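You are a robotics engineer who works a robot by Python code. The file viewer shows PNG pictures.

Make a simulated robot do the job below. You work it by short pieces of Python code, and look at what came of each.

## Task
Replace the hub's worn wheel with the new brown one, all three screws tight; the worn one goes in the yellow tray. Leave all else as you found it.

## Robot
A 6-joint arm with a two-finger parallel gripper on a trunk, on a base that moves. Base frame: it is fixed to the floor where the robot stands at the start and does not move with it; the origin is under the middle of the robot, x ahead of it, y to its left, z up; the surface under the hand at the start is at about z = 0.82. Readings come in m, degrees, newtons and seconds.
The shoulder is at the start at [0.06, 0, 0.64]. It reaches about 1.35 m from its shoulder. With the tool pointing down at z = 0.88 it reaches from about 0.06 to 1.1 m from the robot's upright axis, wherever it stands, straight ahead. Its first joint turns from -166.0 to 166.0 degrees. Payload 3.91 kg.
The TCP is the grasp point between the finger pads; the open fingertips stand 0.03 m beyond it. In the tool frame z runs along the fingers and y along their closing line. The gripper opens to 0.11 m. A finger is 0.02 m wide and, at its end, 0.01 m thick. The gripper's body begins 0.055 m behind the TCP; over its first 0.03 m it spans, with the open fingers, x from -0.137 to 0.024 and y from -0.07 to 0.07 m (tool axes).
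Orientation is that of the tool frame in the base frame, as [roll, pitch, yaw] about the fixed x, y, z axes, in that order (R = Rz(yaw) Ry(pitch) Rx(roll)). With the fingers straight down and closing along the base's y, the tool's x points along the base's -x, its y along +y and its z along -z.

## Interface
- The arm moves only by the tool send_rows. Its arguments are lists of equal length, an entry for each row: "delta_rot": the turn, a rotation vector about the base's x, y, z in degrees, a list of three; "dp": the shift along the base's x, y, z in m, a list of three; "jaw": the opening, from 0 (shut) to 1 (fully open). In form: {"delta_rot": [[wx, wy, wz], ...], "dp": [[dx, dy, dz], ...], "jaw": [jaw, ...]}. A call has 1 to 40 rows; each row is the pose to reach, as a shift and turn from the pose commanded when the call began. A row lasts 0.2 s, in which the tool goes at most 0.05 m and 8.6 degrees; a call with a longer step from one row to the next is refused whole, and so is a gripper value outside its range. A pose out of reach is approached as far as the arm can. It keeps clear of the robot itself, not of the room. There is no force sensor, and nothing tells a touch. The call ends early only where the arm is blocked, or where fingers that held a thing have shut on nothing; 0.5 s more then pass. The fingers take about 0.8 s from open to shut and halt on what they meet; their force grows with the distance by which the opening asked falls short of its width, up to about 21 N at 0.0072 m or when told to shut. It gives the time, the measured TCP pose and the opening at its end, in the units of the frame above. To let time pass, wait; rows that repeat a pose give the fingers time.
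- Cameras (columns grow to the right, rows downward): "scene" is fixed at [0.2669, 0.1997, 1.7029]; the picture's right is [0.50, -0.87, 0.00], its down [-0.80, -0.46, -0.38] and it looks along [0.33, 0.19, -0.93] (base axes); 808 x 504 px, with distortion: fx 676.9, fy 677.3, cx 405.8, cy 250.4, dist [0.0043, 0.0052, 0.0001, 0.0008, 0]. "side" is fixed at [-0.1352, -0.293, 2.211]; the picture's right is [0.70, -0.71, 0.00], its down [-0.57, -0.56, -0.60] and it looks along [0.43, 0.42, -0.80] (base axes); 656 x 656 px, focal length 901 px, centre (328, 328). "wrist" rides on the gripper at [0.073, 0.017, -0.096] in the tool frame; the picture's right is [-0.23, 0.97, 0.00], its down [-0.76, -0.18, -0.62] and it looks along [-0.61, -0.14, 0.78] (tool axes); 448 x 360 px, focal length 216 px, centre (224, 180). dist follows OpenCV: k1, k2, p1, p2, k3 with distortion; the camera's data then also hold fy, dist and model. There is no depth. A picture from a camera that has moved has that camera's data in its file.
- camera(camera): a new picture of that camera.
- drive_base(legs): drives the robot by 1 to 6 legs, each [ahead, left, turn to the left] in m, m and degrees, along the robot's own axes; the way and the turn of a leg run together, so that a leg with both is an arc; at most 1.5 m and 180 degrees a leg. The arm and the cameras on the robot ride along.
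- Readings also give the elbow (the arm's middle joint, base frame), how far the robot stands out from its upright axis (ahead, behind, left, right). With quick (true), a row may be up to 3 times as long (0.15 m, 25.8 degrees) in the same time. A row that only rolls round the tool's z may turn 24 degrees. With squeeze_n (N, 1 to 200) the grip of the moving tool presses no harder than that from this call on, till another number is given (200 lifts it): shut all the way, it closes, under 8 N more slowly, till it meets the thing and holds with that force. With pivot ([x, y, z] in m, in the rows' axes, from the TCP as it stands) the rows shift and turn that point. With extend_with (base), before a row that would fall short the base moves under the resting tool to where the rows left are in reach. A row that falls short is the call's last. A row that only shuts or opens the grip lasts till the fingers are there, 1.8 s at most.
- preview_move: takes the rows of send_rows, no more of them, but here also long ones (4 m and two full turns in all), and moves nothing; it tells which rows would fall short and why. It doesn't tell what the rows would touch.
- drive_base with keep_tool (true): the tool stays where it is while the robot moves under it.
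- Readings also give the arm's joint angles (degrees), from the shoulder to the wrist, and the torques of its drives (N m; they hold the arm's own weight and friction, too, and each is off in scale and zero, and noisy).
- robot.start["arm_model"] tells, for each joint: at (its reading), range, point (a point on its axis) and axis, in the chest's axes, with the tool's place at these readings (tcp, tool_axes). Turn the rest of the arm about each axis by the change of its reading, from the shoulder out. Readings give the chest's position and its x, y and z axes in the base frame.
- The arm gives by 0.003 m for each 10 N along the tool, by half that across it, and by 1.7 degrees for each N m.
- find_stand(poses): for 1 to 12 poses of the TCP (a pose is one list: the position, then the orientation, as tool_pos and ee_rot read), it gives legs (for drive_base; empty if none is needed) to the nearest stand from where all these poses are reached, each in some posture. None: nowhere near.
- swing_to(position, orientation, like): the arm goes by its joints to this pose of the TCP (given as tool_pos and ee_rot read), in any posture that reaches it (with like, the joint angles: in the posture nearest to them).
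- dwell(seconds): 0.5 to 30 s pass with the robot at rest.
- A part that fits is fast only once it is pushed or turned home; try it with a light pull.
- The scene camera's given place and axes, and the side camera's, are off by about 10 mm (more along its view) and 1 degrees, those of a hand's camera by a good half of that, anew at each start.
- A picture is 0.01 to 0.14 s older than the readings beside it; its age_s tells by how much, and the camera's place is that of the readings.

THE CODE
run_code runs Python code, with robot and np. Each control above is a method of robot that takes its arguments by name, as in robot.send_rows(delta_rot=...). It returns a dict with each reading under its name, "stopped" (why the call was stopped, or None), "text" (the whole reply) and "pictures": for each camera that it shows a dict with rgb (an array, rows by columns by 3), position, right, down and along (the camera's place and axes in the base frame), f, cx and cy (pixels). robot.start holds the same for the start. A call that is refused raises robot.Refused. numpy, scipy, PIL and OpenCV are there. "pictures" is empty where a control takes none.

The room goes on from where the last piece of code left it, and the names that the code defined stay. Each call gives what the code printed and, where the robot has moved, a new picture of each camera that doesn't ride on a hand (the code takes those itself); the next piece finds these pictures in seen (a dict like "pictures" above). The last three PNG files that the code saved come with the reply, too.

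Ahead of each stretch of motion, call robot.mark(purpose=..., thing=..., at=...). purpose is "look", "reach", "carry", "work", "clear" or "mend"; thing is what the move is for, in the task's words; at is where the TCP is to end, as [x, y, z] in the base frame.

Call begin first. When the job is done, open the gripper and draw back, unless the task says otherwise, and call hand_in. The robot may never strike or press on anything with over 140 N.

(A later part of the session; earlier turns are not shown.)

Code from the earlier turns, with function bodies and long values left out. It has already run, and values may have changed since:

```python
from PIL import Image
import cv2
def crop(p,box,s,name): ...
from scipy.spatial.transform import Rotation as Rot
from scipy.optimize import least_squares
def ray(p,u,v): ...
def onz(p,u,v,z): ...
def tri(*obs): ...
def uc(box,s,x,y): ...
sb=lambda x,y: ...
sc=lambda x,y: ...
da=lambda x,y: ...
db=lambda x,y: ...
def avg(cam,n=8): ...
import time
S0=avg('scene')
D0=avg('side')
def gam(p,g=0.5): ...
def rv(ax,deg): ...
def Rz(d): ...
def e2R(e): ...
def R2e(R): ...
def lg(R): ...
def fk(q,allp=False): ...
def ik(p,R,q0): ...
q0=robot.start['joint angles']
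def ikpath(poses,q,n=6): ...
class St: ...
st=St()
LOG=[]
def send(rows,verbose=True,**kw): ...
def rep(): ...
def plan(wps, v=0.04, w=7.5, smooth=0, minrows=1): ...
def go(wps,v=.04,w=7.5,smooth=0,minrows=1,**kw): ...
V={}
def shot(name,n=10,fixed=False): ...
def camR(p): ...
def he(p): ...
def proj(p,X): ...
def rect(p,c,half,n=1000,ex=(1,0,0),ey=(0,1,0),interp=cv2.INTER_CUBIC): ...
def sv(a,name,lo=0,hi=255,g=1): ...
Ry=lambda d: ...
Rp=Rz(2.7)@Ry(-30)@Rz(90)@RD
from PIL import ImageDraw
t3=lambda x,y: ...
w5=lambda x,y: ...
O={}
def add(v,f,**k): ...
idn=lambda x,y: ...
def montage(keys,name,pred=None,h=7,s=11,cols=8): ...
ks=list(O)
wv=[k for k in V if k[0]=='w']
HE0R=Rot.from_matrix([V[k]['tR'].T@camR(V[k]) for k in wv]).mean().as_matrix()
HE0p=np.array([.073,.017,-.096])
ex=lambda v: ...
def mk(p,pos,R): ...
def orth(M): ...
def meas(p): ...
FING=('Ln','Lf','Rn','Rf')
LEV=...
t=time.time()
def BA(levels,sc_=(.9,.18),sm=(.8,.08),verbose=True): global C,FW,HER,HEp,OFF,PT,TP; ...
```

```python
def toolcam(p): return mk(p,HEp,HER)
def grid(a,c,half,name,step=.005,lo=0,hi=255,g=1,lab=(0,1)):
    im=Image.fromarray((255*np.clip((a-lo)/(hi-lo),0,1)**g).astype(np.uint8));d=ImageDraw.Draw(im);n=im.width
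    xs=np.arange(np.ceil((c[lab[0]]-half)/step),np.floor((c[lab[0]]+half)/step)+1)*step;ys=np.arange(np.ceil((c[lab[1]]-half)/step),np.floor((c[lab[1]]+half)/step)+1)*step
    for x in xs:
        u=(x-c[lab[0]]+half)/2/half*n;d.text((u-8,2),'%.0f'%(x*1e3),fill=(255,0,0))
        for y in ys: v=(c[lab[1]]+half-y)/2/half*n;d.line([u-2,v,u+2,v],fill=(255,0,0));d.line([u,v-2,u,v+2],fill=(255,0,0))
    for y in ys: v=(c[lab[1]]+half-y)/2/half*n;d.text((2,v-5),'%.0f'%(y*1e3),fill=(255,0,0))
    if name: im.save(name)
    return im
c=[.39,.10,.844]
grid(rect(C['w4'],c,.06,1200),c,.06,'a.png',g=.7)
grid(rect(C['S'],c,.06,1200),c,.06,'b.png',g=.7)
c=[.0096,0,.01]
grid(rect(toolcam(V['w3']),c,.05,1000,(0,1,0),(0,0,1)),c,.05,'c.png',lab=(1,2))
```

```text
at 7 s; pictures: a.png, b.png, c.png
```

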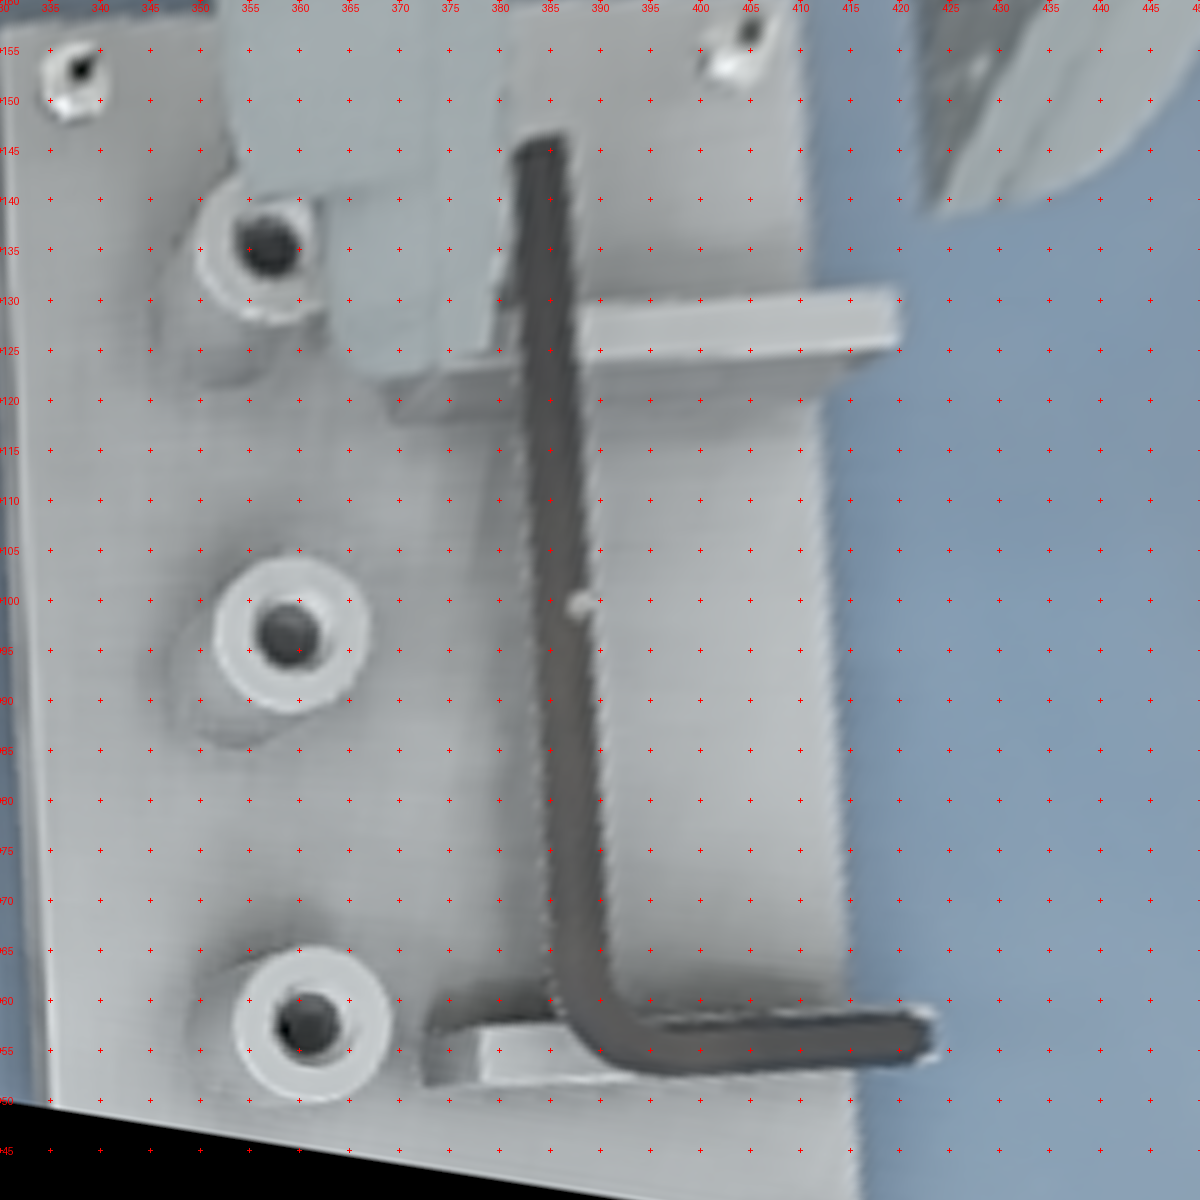

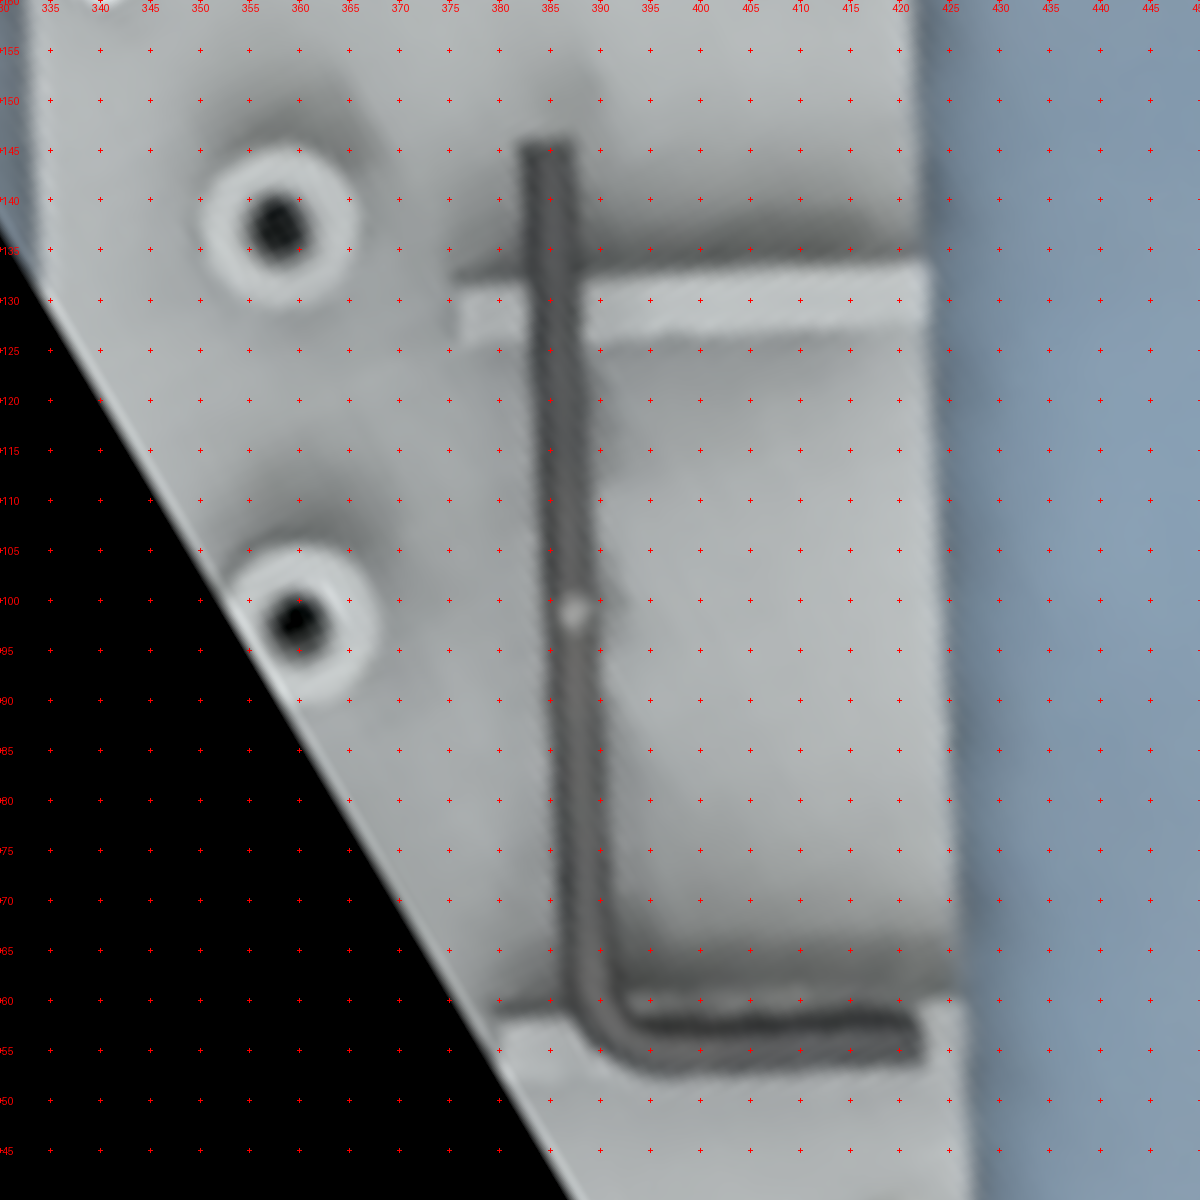

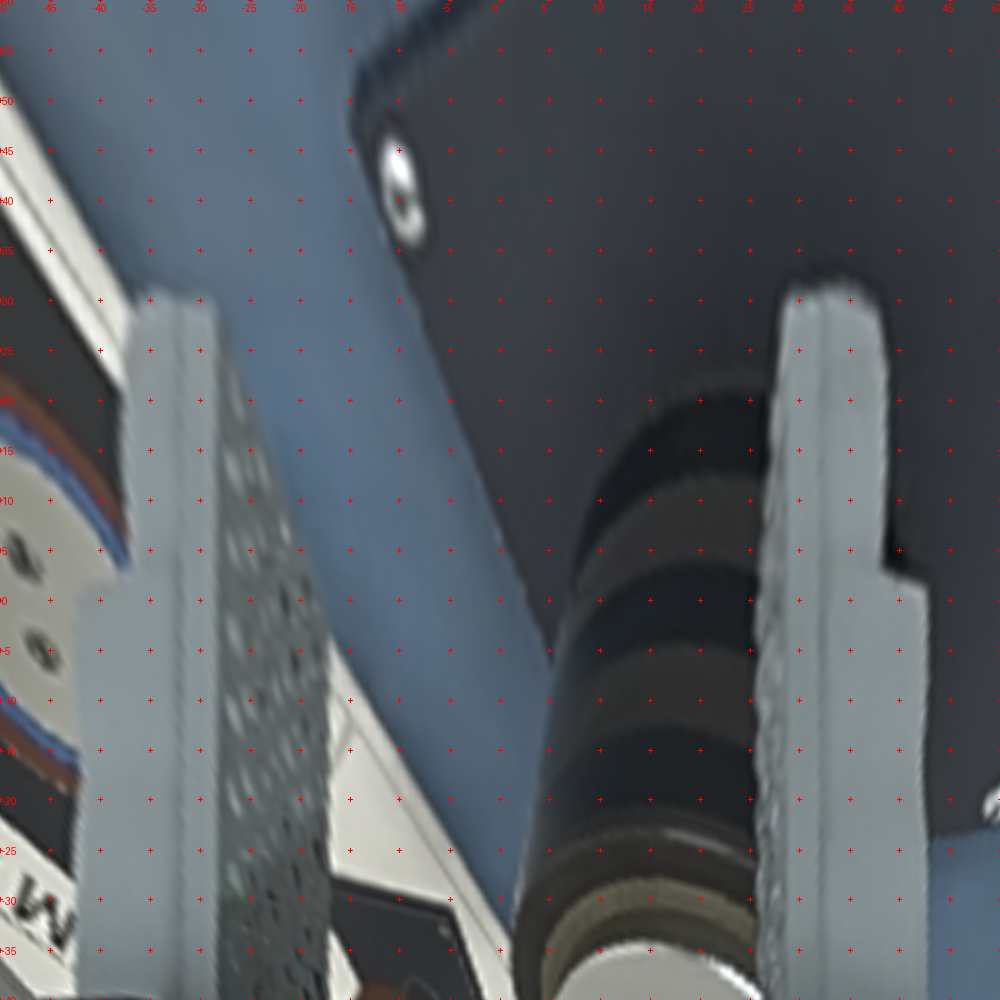

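```python
def cam(p,pose=None):
    a,B=pose or p.get('loc') or meas(p); return mk(p,a+B@HEp,B@HER)
KG=np.array([.3862,.1125,.8435]);pick=KG-Rp[:,2]*.0245
off=TP['w4'][0]-V['w4']['cp']
go([(pick-Rp[:,2]*.016-off*.7,Rp,.118)],v=.015)
p=shot('w5');a,B=meas(p);print((a-st.p)*1e3,lg(B@st.R.T),B.T@(KG-a))
c=[.39,.10,.8411];grid(rect(cam(p),c,.06,1200),c,.06,'a.png',g=.7);crop(p,(100,0,348,220),4,'b.png')
```

```text
t 8.4 pos [0.3646, 0.1108, 0.8795] err mm [-2.7 -1.7  2.8] deg [-0.01  0.2   0.2 ] gap 0.0134 q [-27.5, -36.2, 0.0, 140.3, -15.8, 49.6, -57.8] tau [-1.17, 10.45, 1.33, -22.47, -0.24, -0.56, -0.02]
[-2.0469 -1.5354  2.5481] [-0.0182  0.2037  0.0994] [-0.0005 -0.0005  0.0415]
at 8 s; pictures: scene, side, a.png, b.png
```

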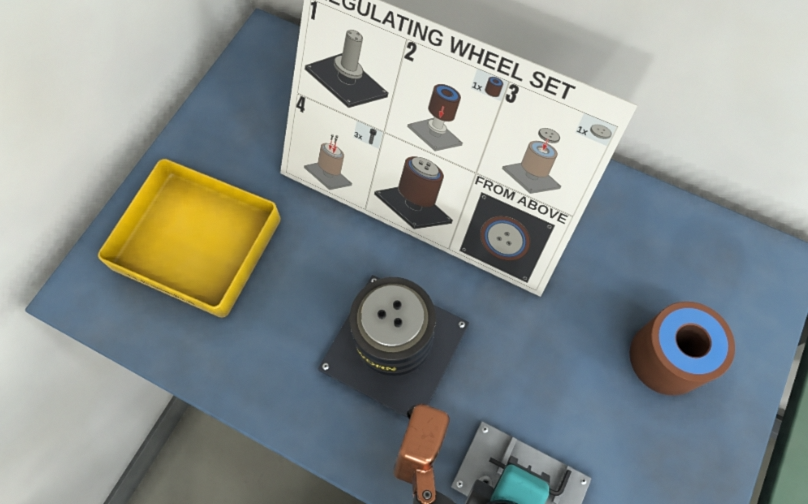

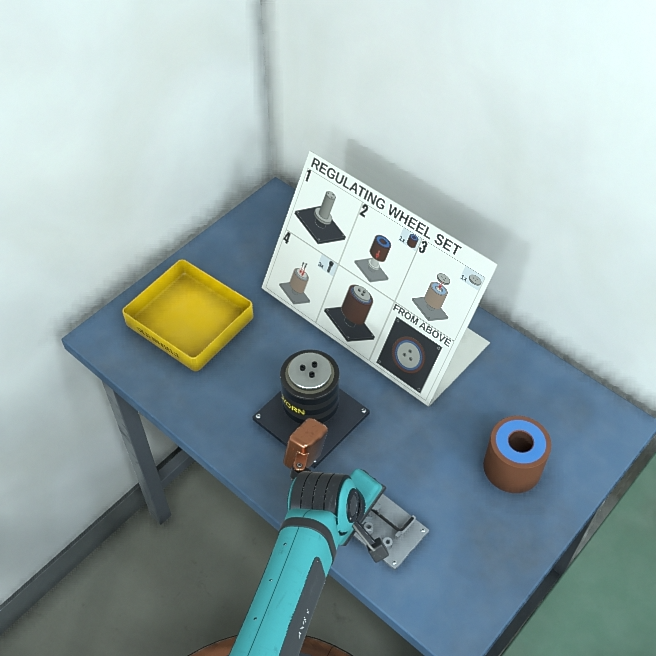

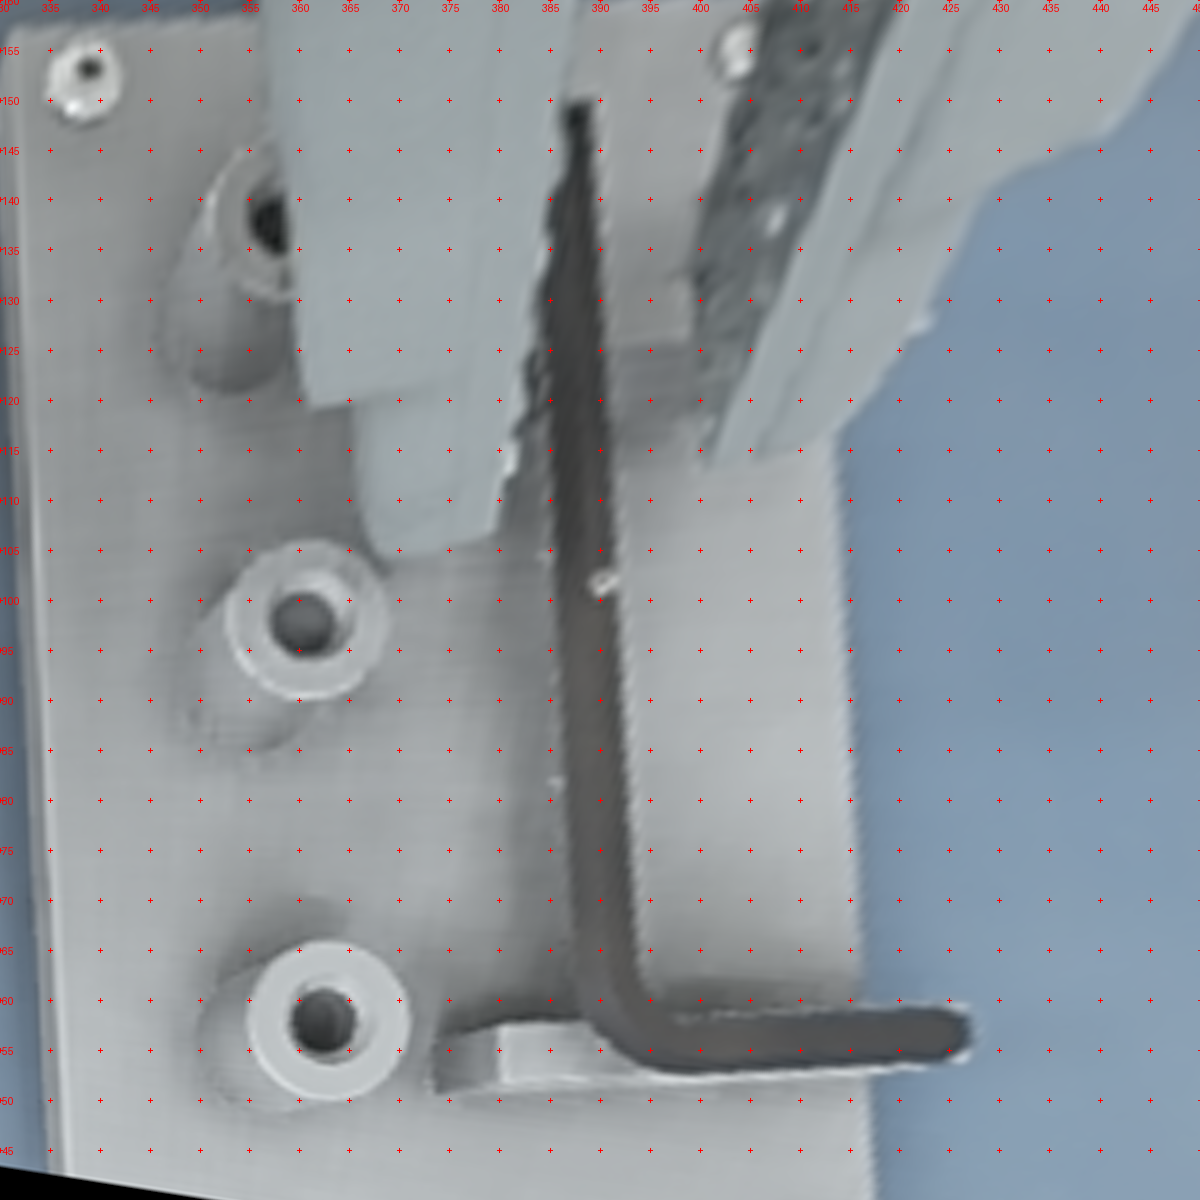

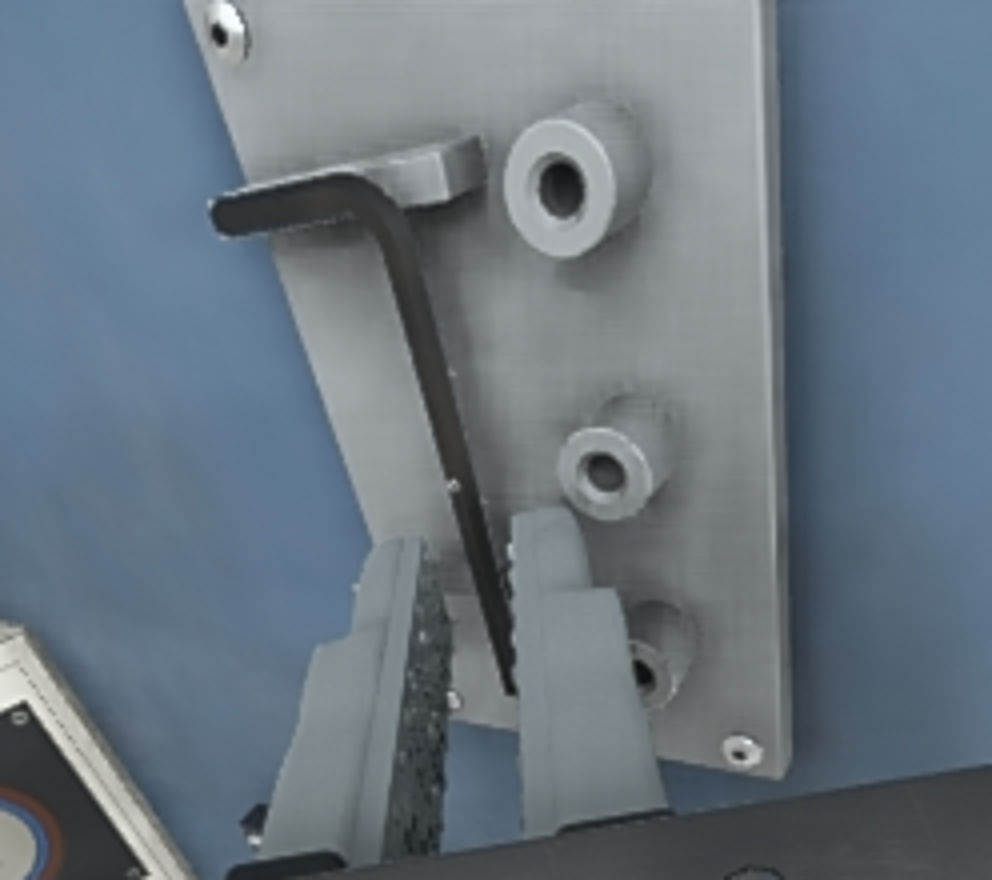

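```python
PICKC=st.p+Rp@np.array([-.0003,-.0002,.0172])
go([(PICKC,Rp,.118)],v=.01)
go([(None,None,0)])
p=shot('w6');crop(p,(100,0,348,220),4,'a.png')
robot.mark(purpose='carry',thing='hex key',at=[.50,.30,1.04])
if st.r['finger_gap']>.001:
    go([(st.p+[0,0,.06],None,0)],v=.025)
    p=shot('w7',fixed=True);crop(p,(100,0,348,220),4,'b.png')
```

```text
t 9.4 pos [0.3736, 0.1118, 0.8644] err mm [-2.4 -1.4  2.5] deg [-0.01  0.2   0.1 ] gap 0.0134 q [-26.8, -35.0, 0.0, 141.2, -15.9, 47.4, -57.8] tau [-1.5, 9.45, 1.04, -21.72, -0.23, -0.54, -0.15]
t 10.0 pos [0.3738, 0.1115, 0.8647] err mm [-2.2 -1.7  2.8] deg [-0.01  0.3   0.1 ] gap 0.0044 q [-26.7, -35.0, 0.0, 141.2, -15.8, 47.4, -58.0] tau [-1.42, 10.27, 0.64, -22.43, -0.28, -0.5, -0.05]
t 11.2 pos [0.3728, 0.1081, 0.9249] err mm [-3.2 -5.1  3. ] deg [0.09 0.2  0.1 ] gap 0.0044 q [-26.2, -36.0, 0.0, 135.2, -14.0, 54.0, -60.9] tau [-1.19, 10.73, 1.28, -22.08, -0.09, -0.43, -0.13]
at 11 s; pictures: scene, side, a.png, b.png
```

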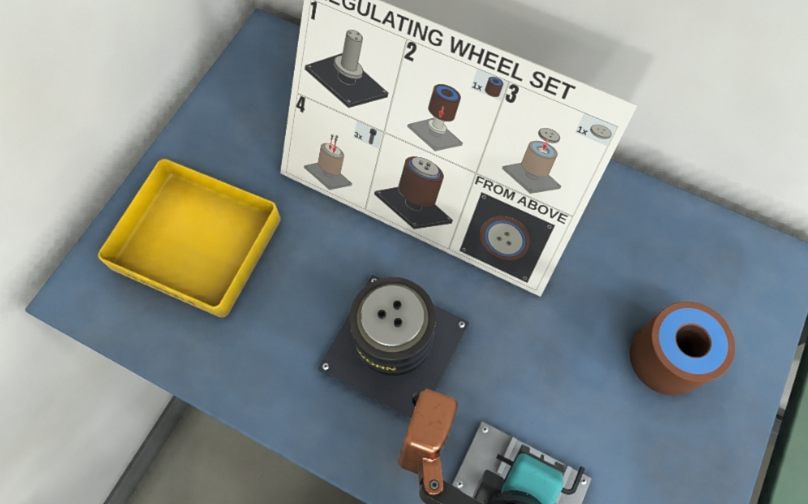

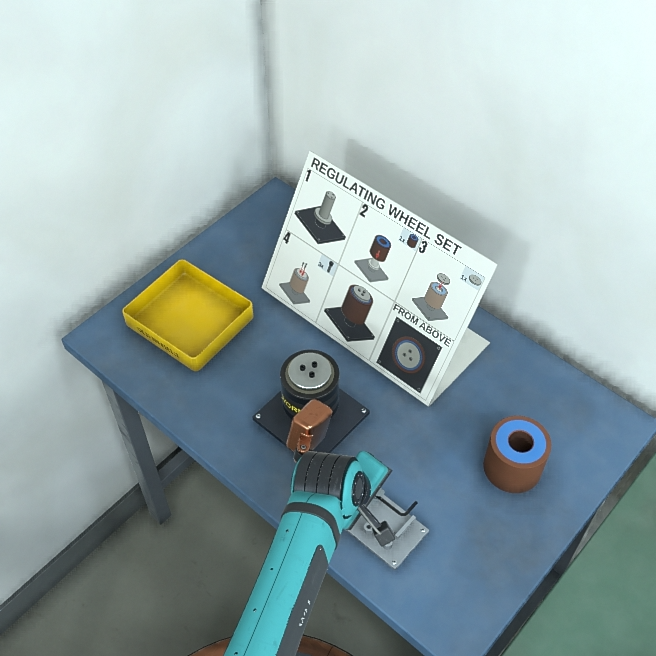

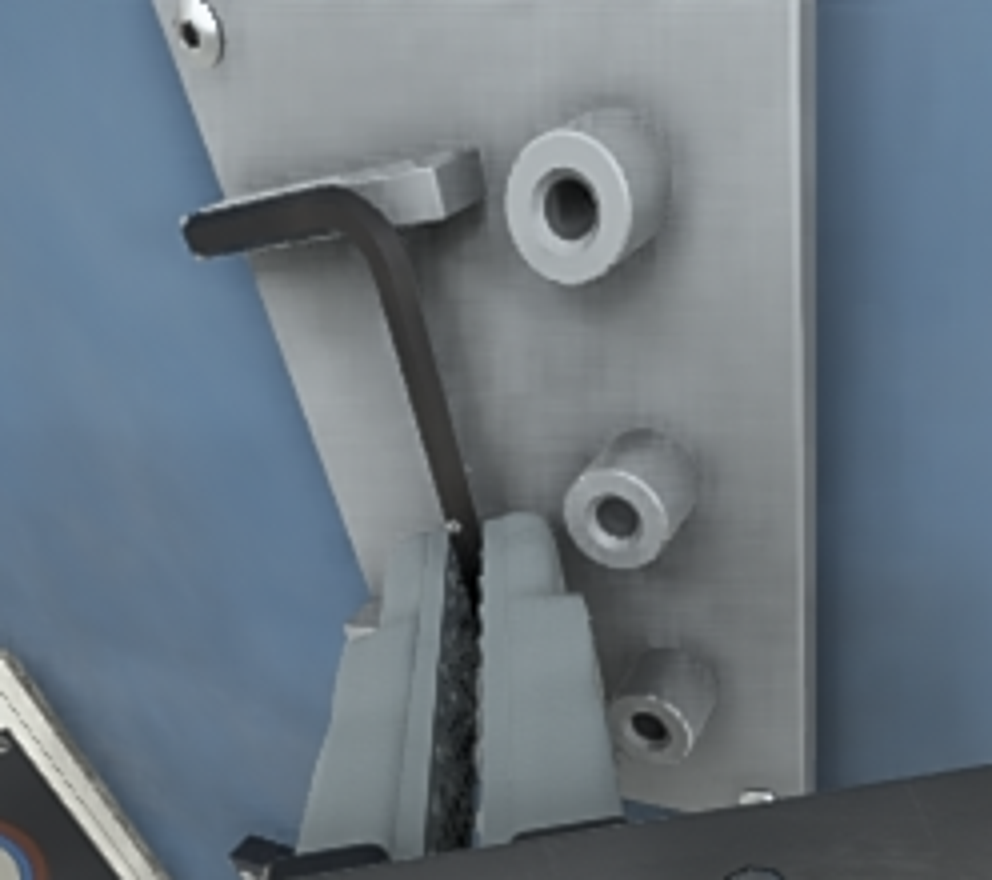

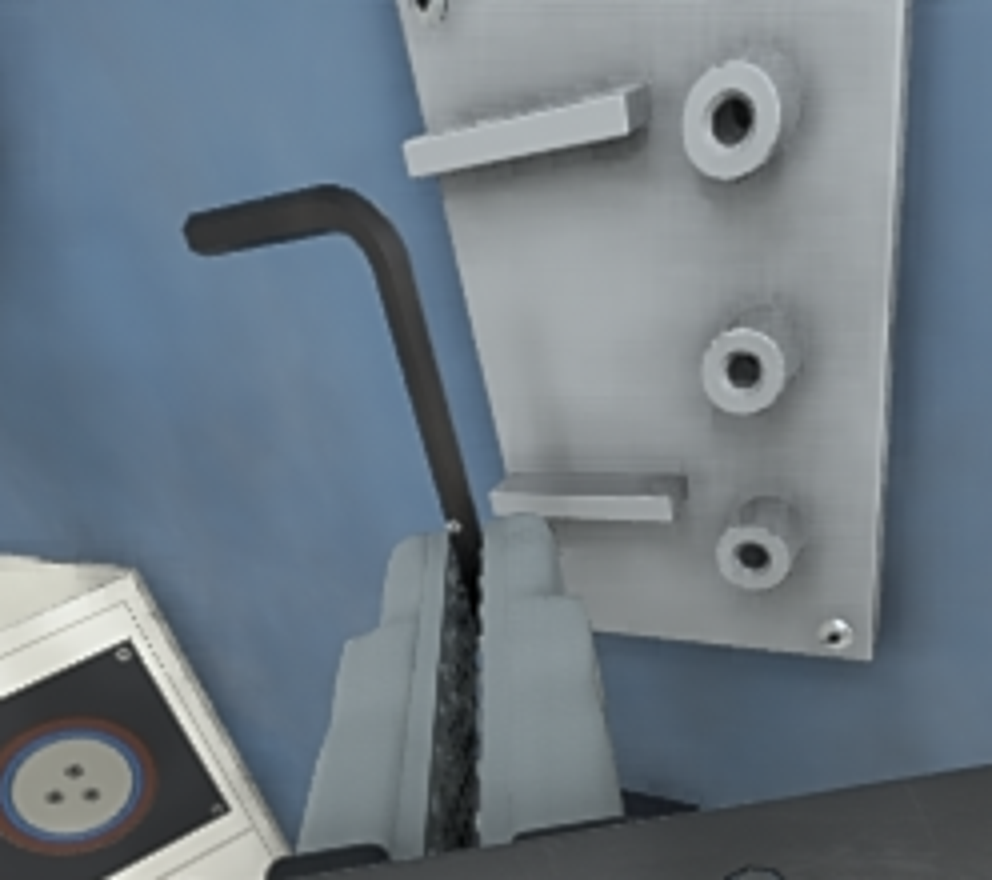

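```python
CH=np.array(robot.start['chest position']); CA=np.array(robot.start['chest axes']).T
qp=np.array(q0)
for p_,R_,r in LOG:
    qc=ik(p_,R_,r['joint angles']);qm=ik(np.array(r['tool_pos']),e2R(r['ee_rot']),r['joint angles']);print(np.round(qc-qp,1),np.round(r['joint angles']-qc,2),np.round(qm-qc,2));qp=qc
from scipy.ndimage import map_coordinates
from scipy.spatial import ConvexHull
def edges(img,uv,nr,rng=3.,pol=0,minc=6):
    t=np.arange(-rng-1.5,rng+1.51,.1);U=uv[:,None,:]+t[None,:,None]*nr[:,None,:]
    pr=map_coordinates(img,[U[...,1],U[...,0]],order=3,mode='nearest')
    g=np.zeros_like(pr);g[:,7:-7]=pr[:,14:]-pr[:,:-14];g=np.abs(g) if pol==0 else g*pol
    g2=g.copy();g2[:,np.abs(t)>rng]=-1;i=g2.argmax(1);c=g[np.arange(len(i)),i]
    w=np.clip(g-.5*c[:,None],0,None)*(np.abs(t[None]-t[i][:,None])<1.5);d=(w*t).sum(1)/(w.sum(1)+1e-9)
    ok=(c>minc)&(np.abs(t[i])<rng-.15)&(uv[:,0]>3)&(uv[:,1]>3)&(uv[:,0]<img.shape[1]-4)&(uv[:,1]<img.shape[0]-4)
    return uv+d[:,None]*nr,ok
def circ(c,r,n=72): a=np.arange(n)*2*np.pi/n;return np.array(c)+r*np.c_[np.cos(a),np.sin(a),0*a]
def hull(uv): return uv[ConvexHull(uv).vertices]
def samp(H,ds=1.):
    Hc=np.vstack([H,H[:1]]);d=np.diff(Hc,axis=0);l=np.linalg.norm(d,axis=1);s=np.r_[0,np.cumsum(l)];t=np.arange(ds/2,s[-1],ds);i=np.searchsorted(s,t)-1
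    return Hc[i]+d[i]*((t-s[i])/l[i])[:,None],np.c_[d[i,1],-d[i,0]]/l[i,None]
def sdist(H,q):
    d=np.roll(H,-1,0)-H;n=np.c_[d[:,1],-d[:,0]]/np.linalg.norm(d,axis=1)[:,None]
    return ((q[:,None,:]-H[None])*n[None]).sum(2).max(1) if len(q) else np.zeros(0)
def overlay(p,box,s,name,polys=(),pts=(),g=.6):
    im=Image.fromarray(gam(p,g)).crop(box);im=im.resize((im.width*s,im.height*s),Image.BICUBIC);d=ImageDraw.Draw(im)
    T=lambda a:(np.array(a)+.5-np.array(box[:2]))*s
    for H in polys: q=T(np.vstack([H,H[:1]]));d.line([tuple(x) for x in q],fill=(0,255,0),width=1)
    for Q in pts:
        for x,y in T(Q): d.ellipse([x-1,y-1,x+1,y+1],fill=(255,0,0))
    if name: im.save(name)
    return im
hc=np.mean([PT[k] for k in('s1','s2','s3')],0);print(hc)
for k,n in(('w2','a.png'),('w1','b.png')):
    c=[hc[0],hc[1],.9595];grid(rect(C[k],c,.055,1100),c,.055,n,g=.6)
```

```text
[ 13.1  -2.9   0.    8.7   0.   -5.7 -33.1] [ 0.27 -0.52  0.    0.29  0.09 -0.18 -0.37] [ 0.36 -0.37  0.    0.42  0.16 -0.38 -0.45]
[  9.9  -1.7   0.    9.5  -0.   -7.8 -34.9] [-0.14 -0.39  0.    0.05 -0.01  0.04  0.04] [-0.27 -0.13  0.   -0.04  0.01  0.07  0.17]
[  6.2 -14.7   0.   13.2  -6.9  -8.4 -32.1] [ 0.61 -0.1   0.   -0.38  0.2   0.46 -0.66] [ 0.54 -0.01  0.   -0.18  0.26  0.31 -0.75]
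[  4.  -16.4   0.   23.5  -9.8 -23.1 -18.8] [ 0.09 -0.2   0.   -0.27  0.35  0.69 -0.48] [ 0.33 -0.24  0.   -0.25  0.47  0.52 -0.76]
[ 2.3  1.2  0.   2.5  0.4 -4.2 -1.5] [ 0.36 -0.27  0.   -0.16  0.54  0.55 -0.81] [ 0.21 -0.41  0.   -0.16  0.51  0.61 -0.81]
[ 0.8  1.4  0.   1.  -0.1 -2.5 -0.1] [ 0.23 -0.45  0.   -0.23  0.58  0.83 -0.68] [ 0.14 -0.37  0.   -0.14  0.42  0.59 -0.6 ]
[ 0.  0.  0.  0. -0. -0. -0.] [ 0.33 -0.45  0.   -0.23  0.68  0.83 -0.88] [ 0.26 -0.34  0.   -0.2   0.57  0.68 -0.81]
[ 0.  -1.1  0.  -5.8  1.6  6.7 -2.5] [ 0.83 -0.34  0.   -0.39  0.89  0.73 -1.32] [ 0.93 -0.6   0.   -0.09  0.9   0.55 -1.52]
[0.4515 0.3224 0.9734]
at 11 s; pictures: a.png, b.png
```

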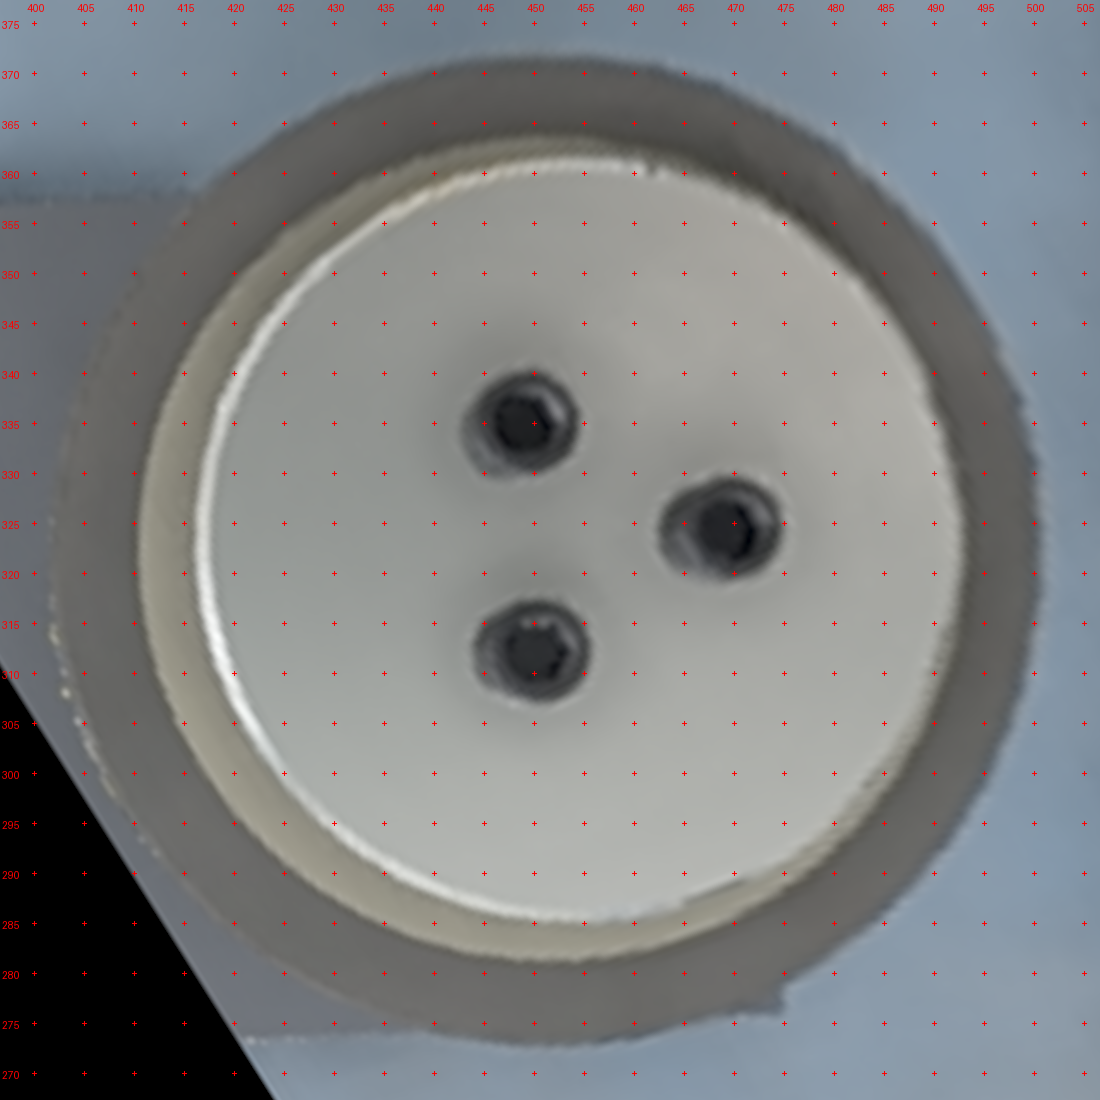

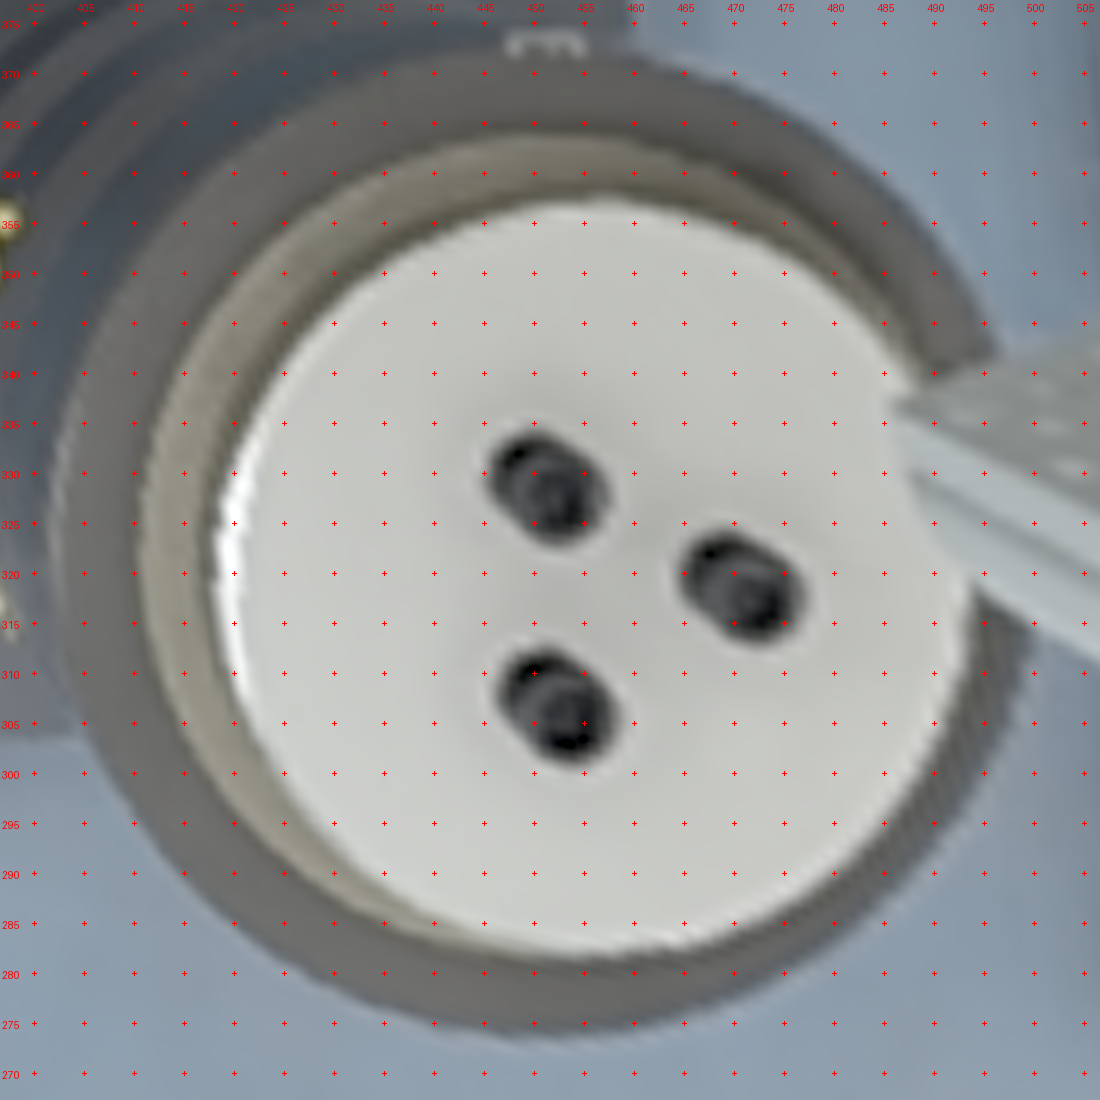

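```python
def cyl(c,r,z0,z1,ch=0.,n=48):
    L=[circ([c[0],c[1],z0],r,n),circ([c[0],c[1],z1-ch],r,n)]
    if ch: L.append(circ([c[0],c[1],z1],r-ch,n))
    return np.vstack(L)
def gray(p): return p['f32'].mean(2)
def fingermask(p,uv,m=2.5):
    if 'gap' not in p: return np.ones(len(uv),bool)
    tc=toolcam(p);ok=uv[:,1]<246-(uv[:,0])*.163-5
    for s in(-1,1):
        g=p['gap']/2
        for th,z0,z1 in((.0115,0,.031),(.016,-.055,.003)):
            X=np.array([[x,s*y,z] for x in(-.01,.01) for y in(g,g+th) for z in(z0,z1)]);ok&=sdist(hull(proj(tc,X)),uv)>m
    return ok
H={'cx':.4515,'cy':.3224,'zw':.9597,'rl':.0412,'rw':.0495,'zc':.9675,'rc':.036,'zs':.9734,'rs':.0047,'rb':.0121,'ph':.003,'wx':0.,'wy':0.}
def spos(H,i): a=np.radians(H['ph']*1e3+{1:120,2:0,3:240}[i]);return np.array([H['cx']+H['rb']*np.cos(a),H['cy']+H['rb']*np.sin(a),H['zs']+H.get('u%d'%i,0)])
def hubshapes(H):
    d={'label':circ([H['cx']+H['wx'],H['cy']+H['wy'],H['zw']],H['rl'],120),'cap':circ([H['cx'],H['cy'],H['zc']-.0005],H['rc'],120)}
    for i in(1,2,3): s=spos(H,i);d['s%d'%i]=np.vstack([cyl(s,H['rs'],H['zc']+H.get('u%d'%i,0),s[2],.0005)])
    return d
def hubedges(c,H,rng=2.,extra=None):
    sh=hubshapes(H);Hs={k:hull(proj(c,X)) for k,X in sh.items()};E={}
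    for k,h in Hs.items():
        uv,nr=samp(h,2. if k in('label','cap') else 1.);ok=fingermask(c,uv)
        if k=='label': ok&=sdist(hull(proj(c,cyl([H['cx'],H['cy']],H['rc'],H['zw'],H['zc']))),uv)>rng+1
        if k[0]=='s':
            for k2 in Hs:
                if k2[0]=='s' and k2!=k: ok&=sdist(Hs[k2],uv)>2.5
        for e in extra or []: ok&=sdist(e,uv)>2.5
        img=gray(c) if k!='label' or not H.get('blue') else c['f32'][...,2]
        q,o=edges(img,uv,nr,rng,1 if k[0]=='s' else -1);E[k]=q[ok&o]
    return E
for it in range(2):
    EE={v:hubedges(C[v],H,1.5) for v in('S','D','w1','w2')};ks=list(H)
    def f(x):
        h=dict(zip(ks,x*1e-3));sh=hubshapes(h)
        return np.concatenate([sdist(hull(proj(C[v],sh[k])),q)*(1 if v[0]=='w' else .4) for v in EE for k,q in EE[v].items()])
    s=least_squares(f,np.array([H[k] for k in ks])*1e3,loss='soft_l1',f_scale=.3,diff_step=None);H=dict(zip(ks,s.x*1e-3))
print({k:round(v*1e3,2) for k,v in H.items()},np.std(s.fun))
overlay(C['w2'],(130,0,280,150),7,'a.png',[hull(proj(C['w2'],X)) for X in hubshapes(H).values()],EE['w2'].values())
# key frame: origin at the tip, z up the short arm, x along the long arm toward its free end
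def hexr(r): a=np.arange(6)*np.pi/3;return r*np.cos(a),r*np.sin(a)
def keyshapes(K,Ls=None,r=None):
    Ls=Ls or KD[0];r=r or KD[1];c,s=hexr(r);c2,s2=hexr(r-.0003)
    A=np.vstack([np.c_[c2,s2,0*c],np.c_[c,s,0*c+.0003],np.c_[c,s,0*c+Ls]]);B=np.vstack([np.c_[0*c,s,c+Ls],np.c_[0*c+.091,s,c+Ls]])
    return {'short':K[0]+A@K[1].T,'long':K[0]+B@K[1].T}
def keyedges(c,K,rng=2.,ch=2):
    E={};Hs={k:hull(proj(c,X)) for k,X in keyshapes(K).items()};bend=hull(proj(c,K[0]+np.array([[x,y,z] for x in(-.004,.009) for y in(-.003,.003) for z in(KD[0]-.009,KD[0]+.004)])@K[1].T))
    for k,h in Hs.items():
        uv,nr=samp(h,1.);ok=fingermask(c,uv)&(sdist(bend,uv)>0);q,o=edges(c['f32'][...,ch],uv,nr,rng,1,15);E[k]=q[ok&o]
    return E
KD=[.033,.00289]
KW=(np.array([.422,.0565,.8438]),Rz(2.7)@np.array([[0,1,0],[0,0,-1.],[-1,0,0]]).T)
for it in range(3):
    EE={v:keyedges(C[v],KW) for v in('S','D','w4')}
    def f(x):
        sh=keyshapes((KW[0]+x[:3]*1e-3,Rz(x[3])@KW[1]),x[4]*1e-3,x[5]*1e-3)
        return np.concatenate([sdist(hull(proj(C[v],sh[k])),q) for v in EE for k,q in EE[v].items()])
    s=least_squares(f,np.r_[0,0,0,0,KD[0]*1e3,KD[1]*1e3],loss='soft_l1',f_scale=.3);x=s.x;KW=(KW[0]+x[:3]*1e-3,Rz(x[3])@KW[1]);KD=list(x[4:]*1e-3)
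print(KW,KD,np.std(s.fun))
a,B=meas(V['w6']);KT=(B.T@(KW[0]-a),B.T@KW[1]);print('key in tool from grasp',KT,KT[0]+KT[1]@[.057,0,KD[0]])
def fitkey(p,K0,rng=3.,sg=(1.,2.)):
    tc=toolcam(p);K=K0;g0=np.array([-(K0[0]+K0[1][:,2]*KD[0])[0]/K0[1][0,0],0,KD[0]]);G=K0[0]+K0[1]@g0
    def un(x): R=ex(x[3:])@K0[1];return (G+x[:3]*1e-3-R@g0,R)
    x=np.zeros(6)
    for it in range(3):
        E=keyedges(tc,K,rng if it==0 else 1.5)
        def f(x):
            K=un(x);sh=keyshapes(K)
            return np.concatenate([sdist(hull(proj(tc,sh[k])),q)/.5 for k,q in E.items()]+[x[:3]/sg[0],x[3:]/sg[1],[(K[0]+K[1]@g0)[1]/.0002,K[1][1,0]/.004]])
        s=least_squares(f,x,loss='soft_l1');x=s.x;K=un(x)
    print('key fit',x,'rms',round(np.std(s.fun)*.5,2),'tip',K[0],'grip',K[0]+K[1]@g0);return K,E
KT,E=fitkey(V['w7'],KT);print(KT)
tc=toolcam(V['w7']);overlay(tc,(135,30,235,140),10,'b.png',[hull(proj(tc,X)) for X in keyshapes(KT).values()],E.values())
a,B=meas(V['w7']);cs=dict(C['S']);cs['f32']=V['w7']['scene']['f32']
overlay(cs,(485,435,600,504),10,'c.png',[hull(proj(cs,X)) for X in keyshapes((a+B@KT[0],B@KT[1])).values()])
```

```text
{'cx': np.float64(451.71), 'cy': np.float64(322.63), 'zw': np.float64(959.17), 'rl': np.float64(41.23), 'rw': np.float64(12447.93), 'zc': np.float64(968.59), 'rc': np.float64(36.23), 'zs': np.float64(975.2), 'rs': np.float64(4.59), 'rb': np.float64(12.03), 'ph': np.float64(2.87), 'wx': np.float64(-0.02), 'wy': np.float64(-0.09)} 0.2311533660469584
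(array([0.4225, 0.0563, 0.8424]), array([[-0.0516,  0.    , -0.9987],
       [ 0.9987,  0.    , -0.0516],
       [ 0.    , -1.    ,  0.    ]])) [np.float64(0.032990602759988344), np.float64(0.0027629020050039463)] 0.23933468911826022
key in tool from grasp (array([ 0.0578, -0.0289,  0.0423]), array([[-1.    , -0.0005,  0.0034],
       [ 0.0027,  0.4956,  0.8686],
       [-0.0021,  0.8686, -0.4956]])) [ 0.001  -0.0001  0.0259]
key fit [-0.1865  0.1928  0.0728  1.2299 -0.1183 -0.0553] rms 0.11 tip [ 0.0576 -0.0291  0.0419] grip [-0.0002  0.0001  0.0259]
(array([ 0.0576, -0.0291,  0.0419]), array([[-1.    , -0.0019,  0.0052],
       [ 0.0037,  0.4768,  0.879 ],
       [-0.0041,  0.879 , -0.4768]]))
at 11 s; pictures: a.png, b.png, c.png
```

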